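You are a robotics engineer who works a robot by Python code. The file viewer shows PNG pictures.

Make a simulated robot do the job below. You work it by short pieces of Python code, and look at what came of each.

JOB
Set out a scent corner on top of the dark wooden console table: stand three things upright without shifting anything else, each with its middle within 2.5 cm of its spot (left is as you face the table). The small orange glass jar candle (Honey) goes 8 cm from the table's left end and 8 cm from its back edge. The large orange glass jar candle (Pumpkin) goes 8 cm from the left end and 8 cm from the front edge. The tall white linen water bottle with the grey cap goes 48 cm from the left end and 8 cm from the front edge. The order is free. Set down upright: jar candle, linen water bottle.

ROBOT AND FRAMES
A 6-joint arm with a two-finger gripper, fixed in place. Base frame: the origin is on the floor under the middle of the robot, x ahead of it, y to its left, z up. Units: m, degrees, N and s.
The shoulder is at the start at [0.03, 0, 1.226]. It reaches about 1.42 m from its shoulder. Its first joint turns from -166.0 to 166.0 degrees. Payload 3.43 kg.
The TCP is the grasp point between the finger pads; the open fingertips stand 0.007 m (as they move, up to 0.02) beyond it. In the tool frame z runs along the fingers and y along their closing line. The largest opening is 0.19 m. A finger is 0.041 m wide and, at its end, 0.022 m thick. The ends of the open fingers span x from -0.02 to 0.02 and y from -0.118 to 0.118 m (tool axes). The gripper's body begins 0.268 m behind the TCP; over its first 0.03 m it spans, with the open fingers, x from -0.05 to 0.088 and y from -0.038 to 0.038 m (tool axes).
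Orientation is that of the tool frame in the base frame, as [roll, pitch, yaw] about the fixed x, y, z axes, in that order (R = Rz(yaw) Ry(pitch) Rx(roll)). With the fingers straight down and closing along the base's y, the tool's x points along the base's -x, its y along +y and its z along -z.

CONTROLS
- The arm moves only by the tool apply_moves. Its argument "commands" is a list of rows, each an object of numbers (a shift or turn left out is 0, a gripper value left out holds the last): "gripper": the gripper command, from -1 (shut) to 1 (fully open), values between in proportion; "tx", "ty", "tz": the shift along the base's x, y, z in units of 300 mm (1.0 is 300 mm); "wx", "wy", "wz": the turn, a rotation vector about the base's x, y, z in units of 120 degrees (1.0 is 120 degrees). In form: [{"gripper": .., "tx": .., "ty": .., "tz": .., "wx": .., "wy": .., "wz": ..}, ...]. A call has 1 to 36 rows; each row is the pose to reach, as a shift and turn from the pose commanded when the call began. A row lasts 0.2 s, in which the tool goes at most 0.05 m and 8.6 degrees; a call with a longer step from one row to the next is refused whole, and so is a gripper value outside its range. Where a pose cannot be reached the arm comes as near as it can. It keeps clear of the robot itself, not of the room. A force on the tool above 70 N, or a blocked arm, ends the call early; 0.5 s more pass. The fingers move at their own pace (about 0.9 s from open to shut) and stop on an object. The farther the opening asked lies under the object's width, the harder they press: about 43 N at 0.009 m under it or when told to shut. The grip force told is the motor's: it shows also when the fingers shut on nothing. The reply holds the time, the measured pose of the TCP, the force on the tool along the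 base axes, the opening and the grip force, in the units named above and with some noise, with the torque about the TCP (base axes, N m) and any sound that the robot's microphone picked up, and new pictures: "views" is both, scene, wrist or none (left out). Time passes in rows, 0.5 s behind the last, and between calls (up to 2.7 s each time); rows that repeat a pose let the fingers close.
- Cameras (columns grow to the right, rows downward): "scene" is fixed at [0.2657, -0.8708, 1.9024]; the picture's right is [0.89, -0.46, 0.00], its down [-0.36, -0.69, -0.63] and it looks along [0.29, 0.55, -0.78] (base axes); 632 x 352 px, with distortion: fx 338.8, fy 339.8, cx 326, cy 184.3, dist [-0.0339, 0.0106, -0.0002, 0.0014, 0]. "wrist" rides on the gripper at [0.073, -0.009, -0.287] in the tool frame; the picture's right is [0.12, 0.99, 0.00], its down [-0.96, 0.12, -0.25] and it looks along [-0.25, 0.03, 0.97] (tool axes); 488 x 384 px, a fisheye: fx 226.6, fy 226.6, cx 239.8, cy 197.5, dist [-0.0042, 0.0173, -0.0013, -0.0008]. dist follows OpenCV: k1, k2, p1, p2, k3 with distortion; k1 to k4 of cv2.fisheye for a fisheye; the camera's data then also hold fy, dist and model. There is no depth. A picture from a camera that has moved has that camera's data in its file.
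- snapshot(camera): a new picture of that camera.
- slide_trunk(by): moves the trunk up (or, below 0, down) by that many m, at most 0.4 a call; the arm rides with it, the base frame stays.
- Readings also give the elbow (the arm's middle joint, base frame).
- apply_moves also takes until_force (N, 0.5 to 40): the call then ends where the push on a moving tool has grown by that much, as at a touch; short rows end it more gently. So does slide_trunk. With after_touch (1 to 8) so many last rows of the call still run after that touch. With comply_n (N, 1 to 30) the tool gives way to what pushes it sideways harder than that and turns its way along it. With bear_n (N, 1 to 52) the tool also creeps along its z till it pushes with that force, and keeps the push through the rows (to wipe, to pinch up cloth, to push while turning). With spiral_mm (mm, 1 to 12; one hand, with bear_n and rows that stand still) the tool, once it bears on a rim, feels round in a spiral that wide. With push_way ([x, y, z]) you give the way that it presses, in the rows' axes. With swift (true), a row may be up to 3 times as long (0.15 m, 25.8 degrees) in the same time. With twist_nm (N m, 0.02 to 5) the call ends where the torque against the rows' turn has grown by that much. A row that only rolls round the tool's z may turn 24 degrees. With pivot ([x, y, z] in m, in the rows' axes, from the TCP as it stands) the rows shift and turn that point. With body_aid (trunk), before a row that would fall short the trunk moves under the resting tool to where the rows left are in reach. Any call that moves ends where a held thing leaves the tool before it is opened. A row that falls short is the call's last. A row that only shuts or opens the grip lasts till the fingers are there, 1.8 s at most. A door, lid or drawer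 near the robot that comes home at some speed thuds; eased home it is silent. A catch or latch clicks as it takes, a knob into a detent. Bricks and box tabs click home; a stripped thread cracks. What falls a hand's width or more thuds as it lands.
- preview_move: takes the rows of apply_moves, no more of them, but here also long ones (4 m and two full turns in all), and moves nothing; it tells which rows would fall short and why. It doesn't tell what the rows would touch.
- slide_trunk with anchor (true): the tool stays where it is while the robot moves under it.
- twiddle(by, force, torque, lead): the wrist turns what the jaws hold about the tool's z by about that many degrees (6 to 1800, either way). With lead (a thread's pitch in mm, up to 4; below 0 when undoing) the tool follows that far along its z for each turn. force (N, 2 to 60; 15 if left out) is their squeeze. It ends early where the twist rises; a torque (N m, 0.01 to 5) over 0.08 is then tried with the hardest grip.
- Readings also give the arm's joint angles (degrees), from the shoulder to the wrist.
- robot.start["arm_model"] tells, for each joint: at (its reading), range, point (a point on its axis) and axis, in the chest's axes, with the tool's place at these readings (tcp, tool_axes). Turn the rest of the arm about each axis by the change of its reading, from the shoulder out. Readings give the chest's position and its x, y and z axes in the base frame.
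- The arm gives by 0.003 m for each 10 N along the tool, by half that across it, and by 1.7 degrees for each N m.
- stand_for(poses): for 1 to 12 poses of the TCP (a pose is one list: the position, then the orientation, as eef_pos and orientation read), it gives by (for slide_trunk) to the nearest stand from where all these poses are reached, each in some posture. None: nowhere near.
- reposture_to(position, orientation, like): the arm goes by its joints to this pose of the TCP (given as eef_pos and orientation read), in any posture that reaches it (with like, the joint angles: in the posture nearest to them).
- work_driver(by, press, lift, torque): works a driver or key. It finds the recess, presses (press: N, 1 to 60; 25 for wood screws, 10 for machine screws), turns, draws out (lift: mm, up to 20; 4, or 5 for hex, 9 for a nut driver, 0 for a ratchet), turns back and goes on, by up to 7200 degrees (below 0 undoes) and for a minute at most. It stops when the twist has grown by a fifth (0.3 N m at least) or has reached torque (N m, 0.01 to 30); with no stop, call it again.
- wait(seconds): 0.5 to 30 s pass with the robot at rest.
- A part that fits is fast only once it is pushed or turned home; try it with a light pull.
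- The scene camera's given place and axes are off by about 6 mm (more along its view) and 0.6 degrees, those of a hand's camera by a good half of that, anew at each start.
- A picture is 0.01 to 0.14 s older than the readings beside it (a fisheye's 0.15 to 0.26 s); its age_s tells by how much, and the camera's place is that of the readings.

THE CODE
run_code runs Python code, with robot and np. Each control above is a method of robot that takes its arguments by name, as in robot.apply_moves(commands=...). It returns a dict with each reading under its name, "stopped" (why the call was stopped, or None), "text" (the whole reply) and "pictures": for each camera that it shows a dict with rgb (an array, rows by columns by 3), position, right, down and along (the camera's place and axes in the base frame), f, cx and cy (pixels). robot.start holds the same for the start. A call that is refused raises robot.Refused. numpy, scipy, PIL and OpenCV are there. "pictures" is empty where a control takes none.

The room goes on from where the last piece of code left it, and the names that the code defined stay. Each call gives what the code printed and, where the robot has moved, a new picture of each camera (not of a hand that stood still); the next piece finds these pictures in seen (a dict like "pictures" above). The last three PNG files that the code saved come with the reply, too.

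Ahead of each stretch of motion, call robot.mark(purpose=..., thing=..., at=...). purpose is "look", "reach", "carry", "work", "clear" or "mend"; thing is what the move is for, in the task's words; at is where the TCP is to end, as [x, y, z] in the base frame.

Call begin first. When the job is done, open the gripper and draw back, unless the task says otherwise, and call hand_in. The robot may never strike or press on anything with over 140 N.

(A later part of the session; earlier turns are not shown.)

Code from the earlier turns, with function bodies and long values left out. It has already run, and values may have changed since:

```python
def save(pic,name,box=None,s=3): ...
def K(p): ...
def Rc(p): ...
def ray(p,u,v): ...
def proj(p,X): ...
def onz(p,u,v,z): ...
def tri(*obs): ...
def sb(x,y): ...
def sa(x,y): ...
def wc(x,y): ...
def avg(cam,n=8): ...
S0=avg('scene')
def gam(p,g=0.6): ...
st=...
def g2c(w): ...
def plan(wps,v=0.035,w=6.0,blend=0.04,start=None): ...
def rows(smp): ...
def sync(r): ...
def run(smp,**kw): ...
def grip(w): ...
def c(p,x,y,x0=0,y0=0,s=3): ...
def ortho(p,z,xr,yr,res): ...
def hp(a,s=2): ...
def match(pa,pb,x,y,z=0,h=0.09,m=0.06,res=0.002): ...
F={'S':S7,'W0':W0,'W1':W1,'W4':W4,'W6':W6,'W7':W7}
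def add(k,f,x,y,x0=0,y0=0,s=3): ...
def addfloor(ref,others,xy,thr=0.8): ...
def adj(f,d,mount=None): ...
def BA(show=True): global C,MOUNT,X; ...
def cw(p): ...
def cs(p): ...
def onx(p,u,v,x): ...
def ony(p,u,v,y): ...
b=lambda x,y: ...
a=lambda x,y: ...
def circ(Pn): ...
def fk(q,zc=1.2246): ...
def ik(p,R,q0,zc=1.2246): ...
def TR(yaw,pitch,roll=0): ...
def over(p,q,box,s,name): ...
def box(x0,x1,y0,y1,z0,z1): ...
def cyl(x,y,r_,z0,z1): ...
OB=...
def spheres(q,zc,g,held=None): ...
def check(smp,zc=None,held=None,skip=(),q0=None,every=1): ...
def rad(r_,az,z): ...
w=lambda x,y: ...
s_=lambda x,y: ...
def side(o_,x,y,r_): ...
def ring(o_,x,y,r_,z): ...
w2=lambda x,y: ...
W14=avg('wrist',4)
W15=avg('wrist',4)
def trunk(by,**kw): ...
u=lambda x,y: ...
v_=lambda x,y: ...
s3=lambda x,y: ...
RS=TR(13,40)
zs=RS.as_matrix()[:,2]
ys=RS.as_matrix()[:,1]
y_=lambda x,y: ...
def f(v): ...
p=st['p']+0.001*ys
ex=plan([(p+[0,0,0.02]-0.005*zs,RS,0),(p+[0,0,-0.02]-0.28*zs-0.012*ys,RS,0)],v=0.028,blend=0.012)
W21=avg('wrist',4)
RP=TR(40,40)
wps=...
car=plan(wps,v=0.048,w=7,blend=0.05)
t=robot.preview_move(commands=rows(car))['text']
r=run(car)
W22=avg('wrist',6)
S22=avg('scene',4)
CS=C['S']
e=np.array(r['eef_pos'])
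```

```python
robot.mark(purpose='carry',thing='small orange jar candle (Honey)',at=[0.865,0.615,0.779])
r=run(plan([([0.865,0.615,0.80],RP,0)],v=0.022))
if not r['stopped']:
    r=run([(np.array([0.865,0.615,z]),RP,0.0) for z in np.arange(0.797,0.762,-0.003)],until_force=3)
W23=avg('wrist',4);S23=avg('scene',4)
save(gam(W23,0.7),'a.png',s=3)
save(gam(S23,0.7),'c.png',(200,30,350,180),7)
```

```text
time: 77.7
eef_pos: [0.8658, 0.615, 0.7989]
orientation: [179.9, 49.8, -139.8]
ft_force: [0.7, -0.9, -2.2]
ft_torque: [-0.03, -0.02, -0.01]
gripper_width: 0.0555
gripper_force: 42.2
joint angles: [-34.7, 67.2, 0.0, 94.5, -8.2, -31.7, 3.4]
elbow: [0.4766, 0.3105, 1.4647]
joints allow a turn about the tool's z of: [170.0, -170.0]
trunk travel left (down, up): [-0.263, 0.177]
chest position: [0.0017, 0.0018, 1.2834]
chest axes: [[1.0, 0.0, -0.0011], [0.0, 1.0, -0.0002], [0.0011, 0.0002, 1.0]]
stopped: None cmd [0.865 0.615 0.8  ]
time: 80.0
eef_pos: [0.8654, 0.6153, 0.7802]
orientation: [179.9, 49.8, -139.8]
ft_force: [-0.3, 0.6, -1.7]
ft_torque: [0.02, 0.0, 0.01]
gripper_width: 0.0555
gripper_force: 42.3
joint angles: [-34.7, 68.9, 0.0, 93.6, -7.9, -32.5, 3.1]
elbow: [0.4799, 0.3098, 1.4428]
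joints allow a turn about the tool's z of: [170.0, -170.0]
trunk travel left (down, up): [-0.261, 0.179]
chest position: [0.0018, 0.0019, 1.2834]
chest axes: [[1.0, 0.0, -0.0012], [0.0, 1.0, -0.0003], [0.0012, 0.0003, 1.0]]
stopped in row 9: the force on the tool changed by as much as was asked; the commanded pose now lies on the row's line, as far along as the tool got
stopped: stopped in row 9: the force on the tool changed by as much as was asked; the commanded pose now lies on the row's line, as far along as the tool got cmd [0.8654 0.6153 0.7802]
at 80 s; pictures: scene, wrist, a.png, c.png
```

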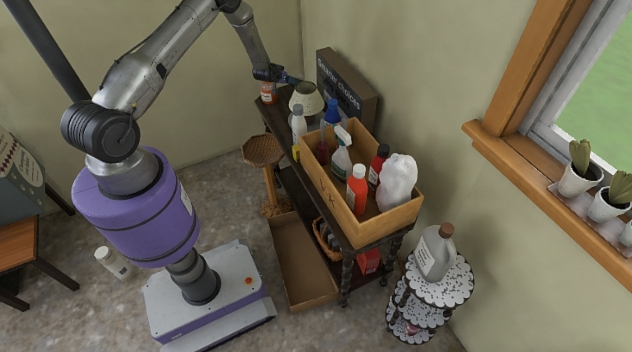

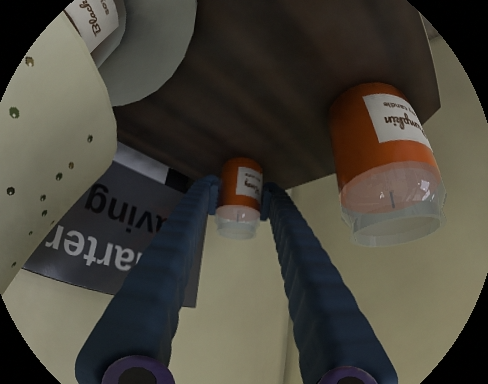

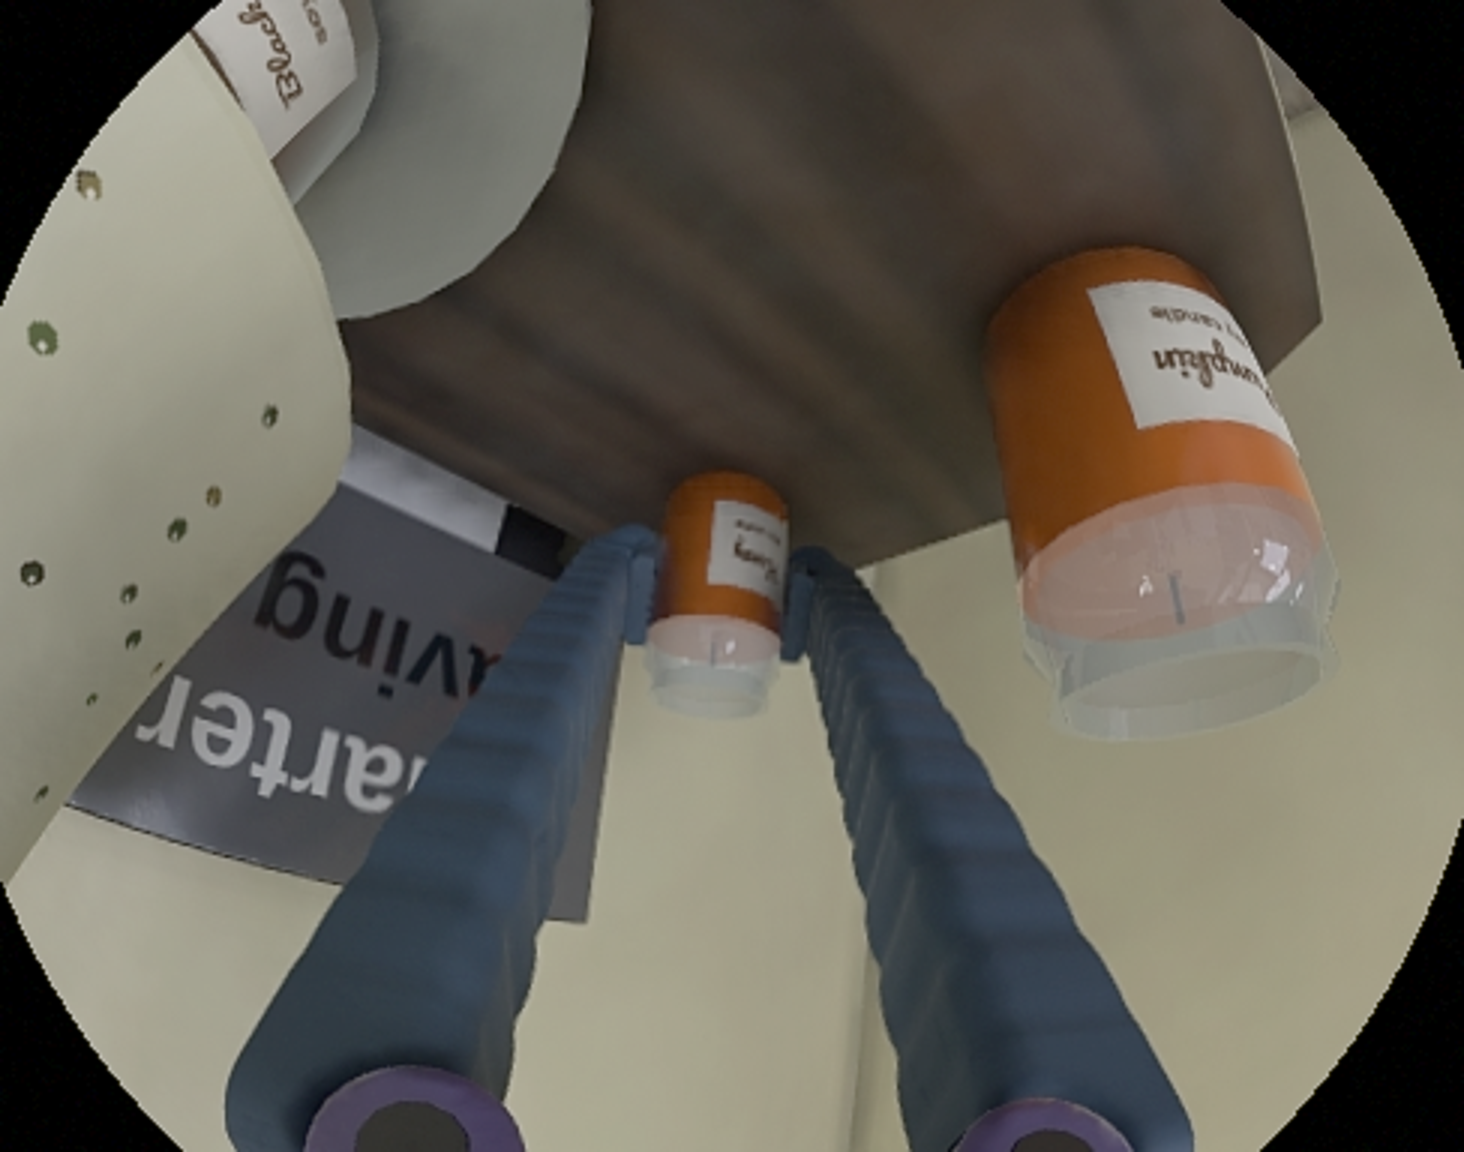

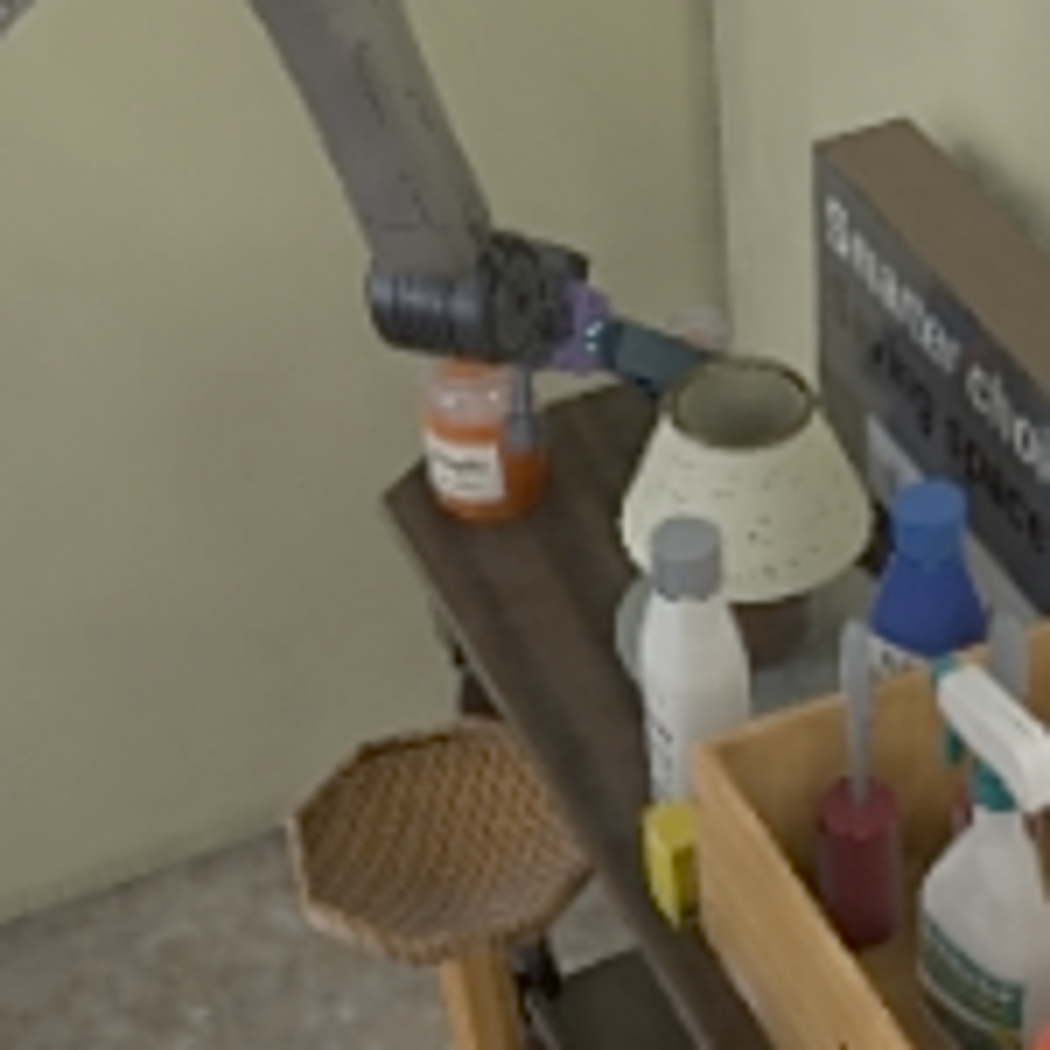

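```python
p=st['p']+[0,0,-0.0015];R_=st['R']
OB['honey']=cyl(.867,.616,.029,.73,.83)
ret=plan([(p+[-0.035,-0.03,0.095],RP,0.08),([0.73,0.51,1.06],TR(42,47),0.15)],start=dict(p=p,R=R_,g=0.08),v=0.03,blend=0.025)
check(ret,every=2)
smp=[(p,R_,0.0),(p,R_,0.08)]+ret
t=robot.preview_move(commands=rows(smp))['text'];print(t);assert 'every row' in t
robot.mark(purpose='clear',thing='small orange jar candle (Honey)',at=[0.73,0.51,1.06])
r=run(smp)
W24=avg('wrist',6);S24=avg('scene',8)
save(gam(W24,0.7),'a.png',s=3)
A=np.hstack([gam(S0,0.7)[40:,220:500],gam(S24,0.7)[40:,220:500]]);save(A,'c.png',s=3)
```

```text
0 [0.862 0.613 0.787] [-35.  69.  94.  -8. -33.   3.]  [(0.009, 'honey', 'finger'), (0.022, 'pumpkin', 'finger')]
2 [0.847 0.6   0.828] [-35.  64. 100.  -8. -34.   3.]  [(0.012, 'honey', 'finger'), (0.026, 'pumpkin', 'finger')]
4 [0.828 0.584 0.877] [-34.  58. 105.  -8. -34.   3.]  [(0.037, 'pumpkin', 'finger'), (0.045, 'honey', 'finger')]
6 [0.804 0.565 0.923] [-34.  52. 110.  -9. -31.   4.]  [(0.044, 'pumpkin', 'finger'), (0.064, 'lamp2', 'finger')]
8 [0.779 0.547 0.969] [-34.  46. 114. -11. -27.   5.]  [(0.067, 'lamp2', 'finger'), (0.08, 'pumpkin', 'finger')]
10 [0.755 0.528 1.014] [-34.  40. 118. -15. -23.   8.]  [(0.073, 'lamp2', 'finger'), (0.115, 'lamp', 'finger')]
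12 [0.734 0.513 1.052] [-33.  35. 120. -19. -19.  12.]  [(0.097, 'lamp2', 'finger'), (0.149, 'lamp', 'finger')]
13 [0.73 0.51 1.06] [-33.  34. 120. -20. -18.  13.]  [(0.103, 'lamp2', 'finger'), (0.157, 'lamp', 'finger')]
every row is in reach
time: 84.2
eef_pos: [0.7307, 0.5095, 1.0589]
orientation: [179.6, 43.3, -138.6]
ft_force: [0.1, -0.6, 0.3]
ft_torque: [0.0, 0.02, 0.02]
gripper_width: 0.1503
gripper_force: 0.1
joint angles: [-33.3, 34.0, 0.0, 120.4, -19.2, -18.3, 12.4]
elbow: [0.3269, 0.1941, 1.7309]
joints allow a turn about the tool's z of: [160.0, -180.0]
trunk travel left (down, up): [-0.261, 0.179]
chest position: [0.0013, 0.0016, 1.2834]
chest axes: [[1.0, 0.0, -0.0008], [0.0, 1.0, 0.0], [0.0008, 0.0, 1.0]]
stopped: None cmd [0.73 0.51 1.06]
at 84 s; pictures: scene, wrist, a.png, c.png
```

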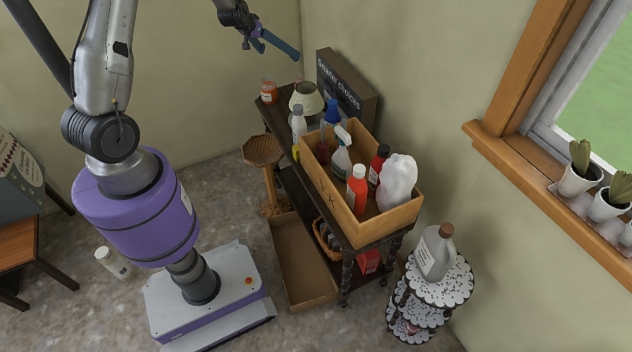

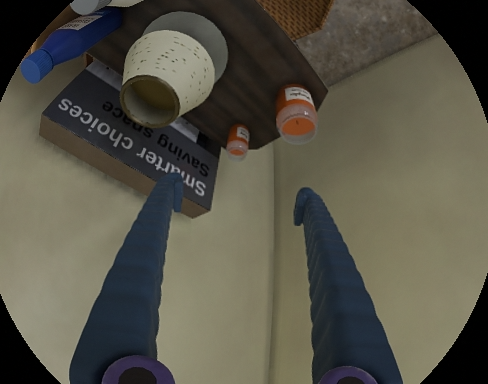

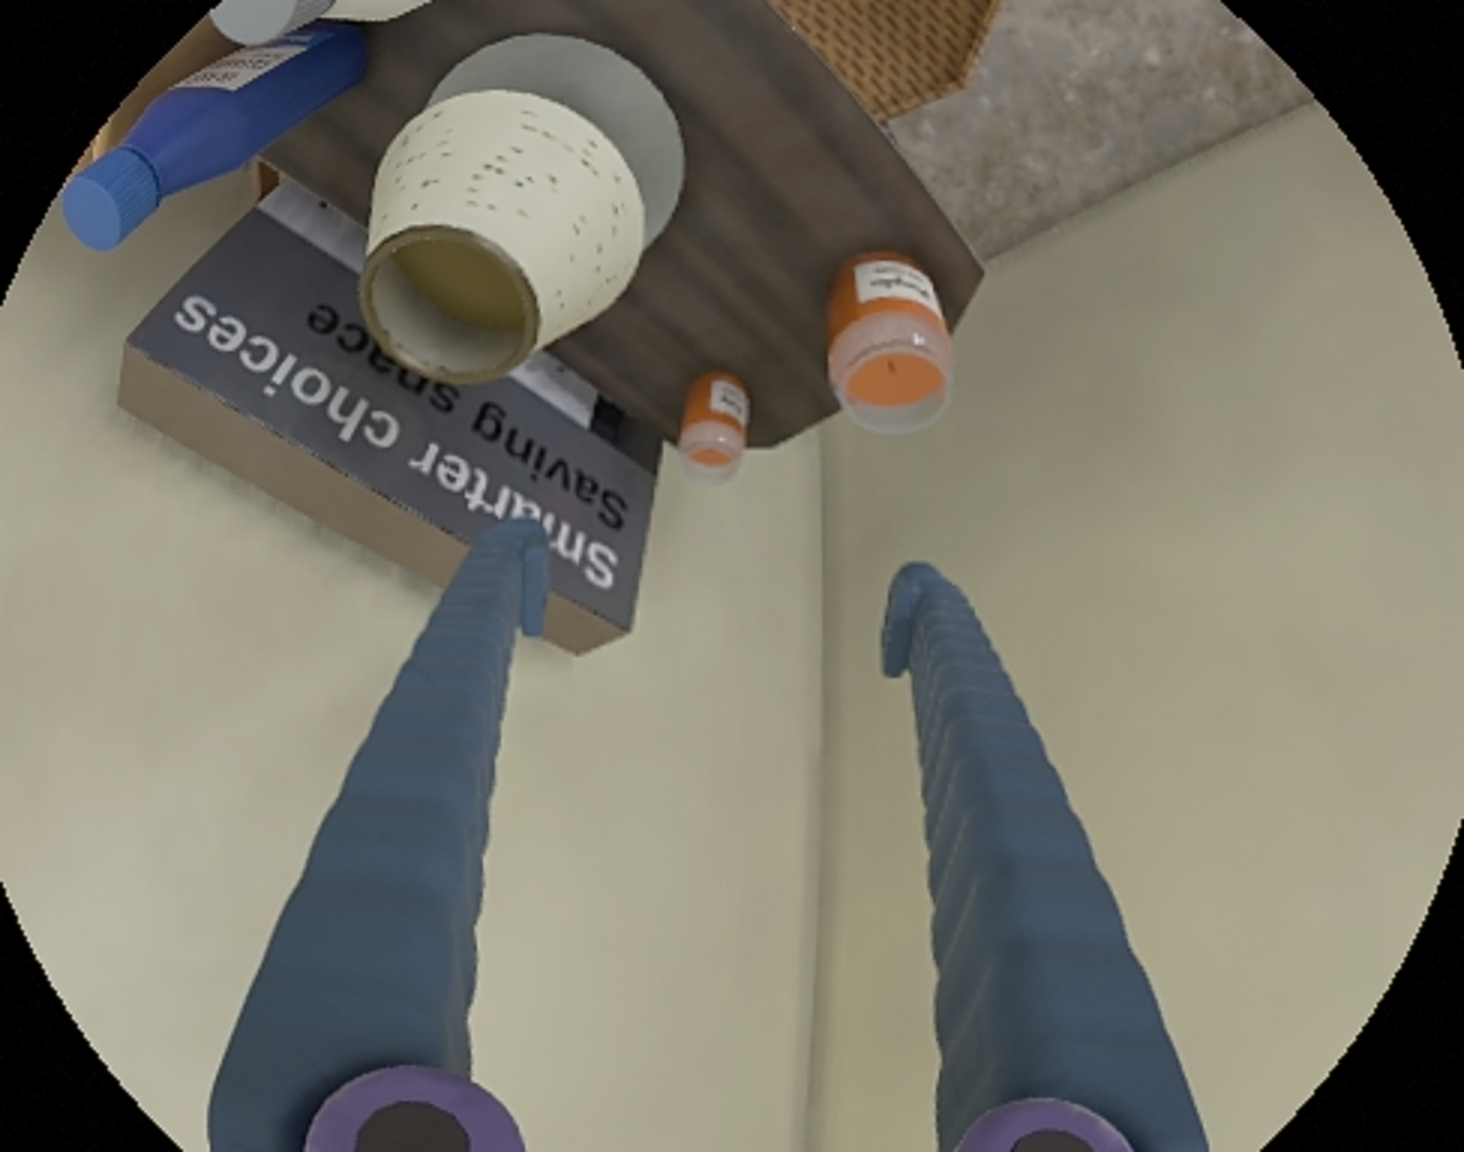

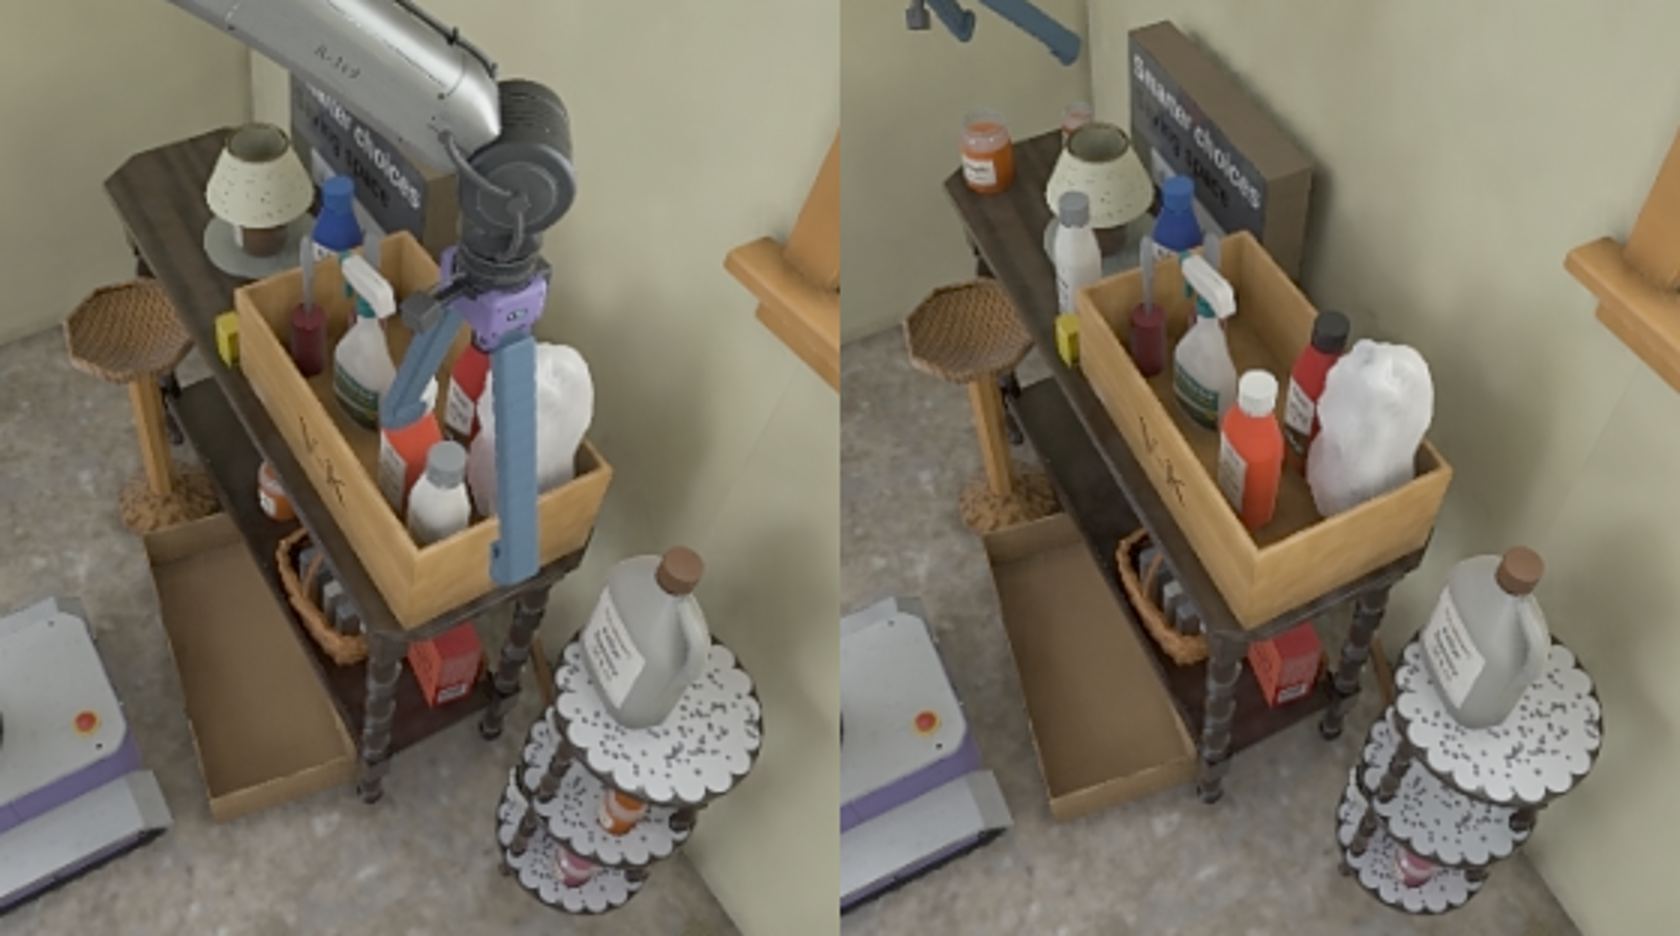

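```python
Cf=cw(W24);zt=0.734
front=np.mean([onz(*c(Cf,*q),zt)[0] for q in [(984,272),(880,130)]]);left=np.mean([onz(*c(Cf,*q),zt)[1] for q in [(773,448),(838,411)]]);back=np.mean([onz(*c(Cf,*q),zt)[0] for q in [(665,438),(550,353)]])
pk=circ([onz(*c(Cf,*q),zt+0.126) for q in [(836,385),(890,434),(950,392),(893,345)]]);hn=circ([onz(*c(Cf,*q),zt+0.094) for q in [(683,463),(710,486),(739,466),(711,445)]])
bt=tri(c(Cf,250,8),c(CS,686,537,200,30,7));print(front,left,back,bt)
print('Honey: from left %.3f back %.3f'%(left-hn[1],back-hn[0]))
print('Pumpkin: from left %.3f front %.3f'%(left-pk[1],pk[0]-front))
print('Bottle: from left %.3f front %.3f'%(left-bt[0][1],bt[0][0]-front))
```

```text
0.6068799052935963 0.6949448222657374 0.9514727732441898 (array([0.6901, 0.2043, 0.9731]), [0.0023, 0.0023])
Honey: from left 0.087 back 0.083
Pumpkin: from left 0.088 front 0.084
Bottle: from left 0.491 front 0.083
at 84 s; pictures: none, as the robot has not moved
```

Request:
hand_in()

```text
Handed in.
```

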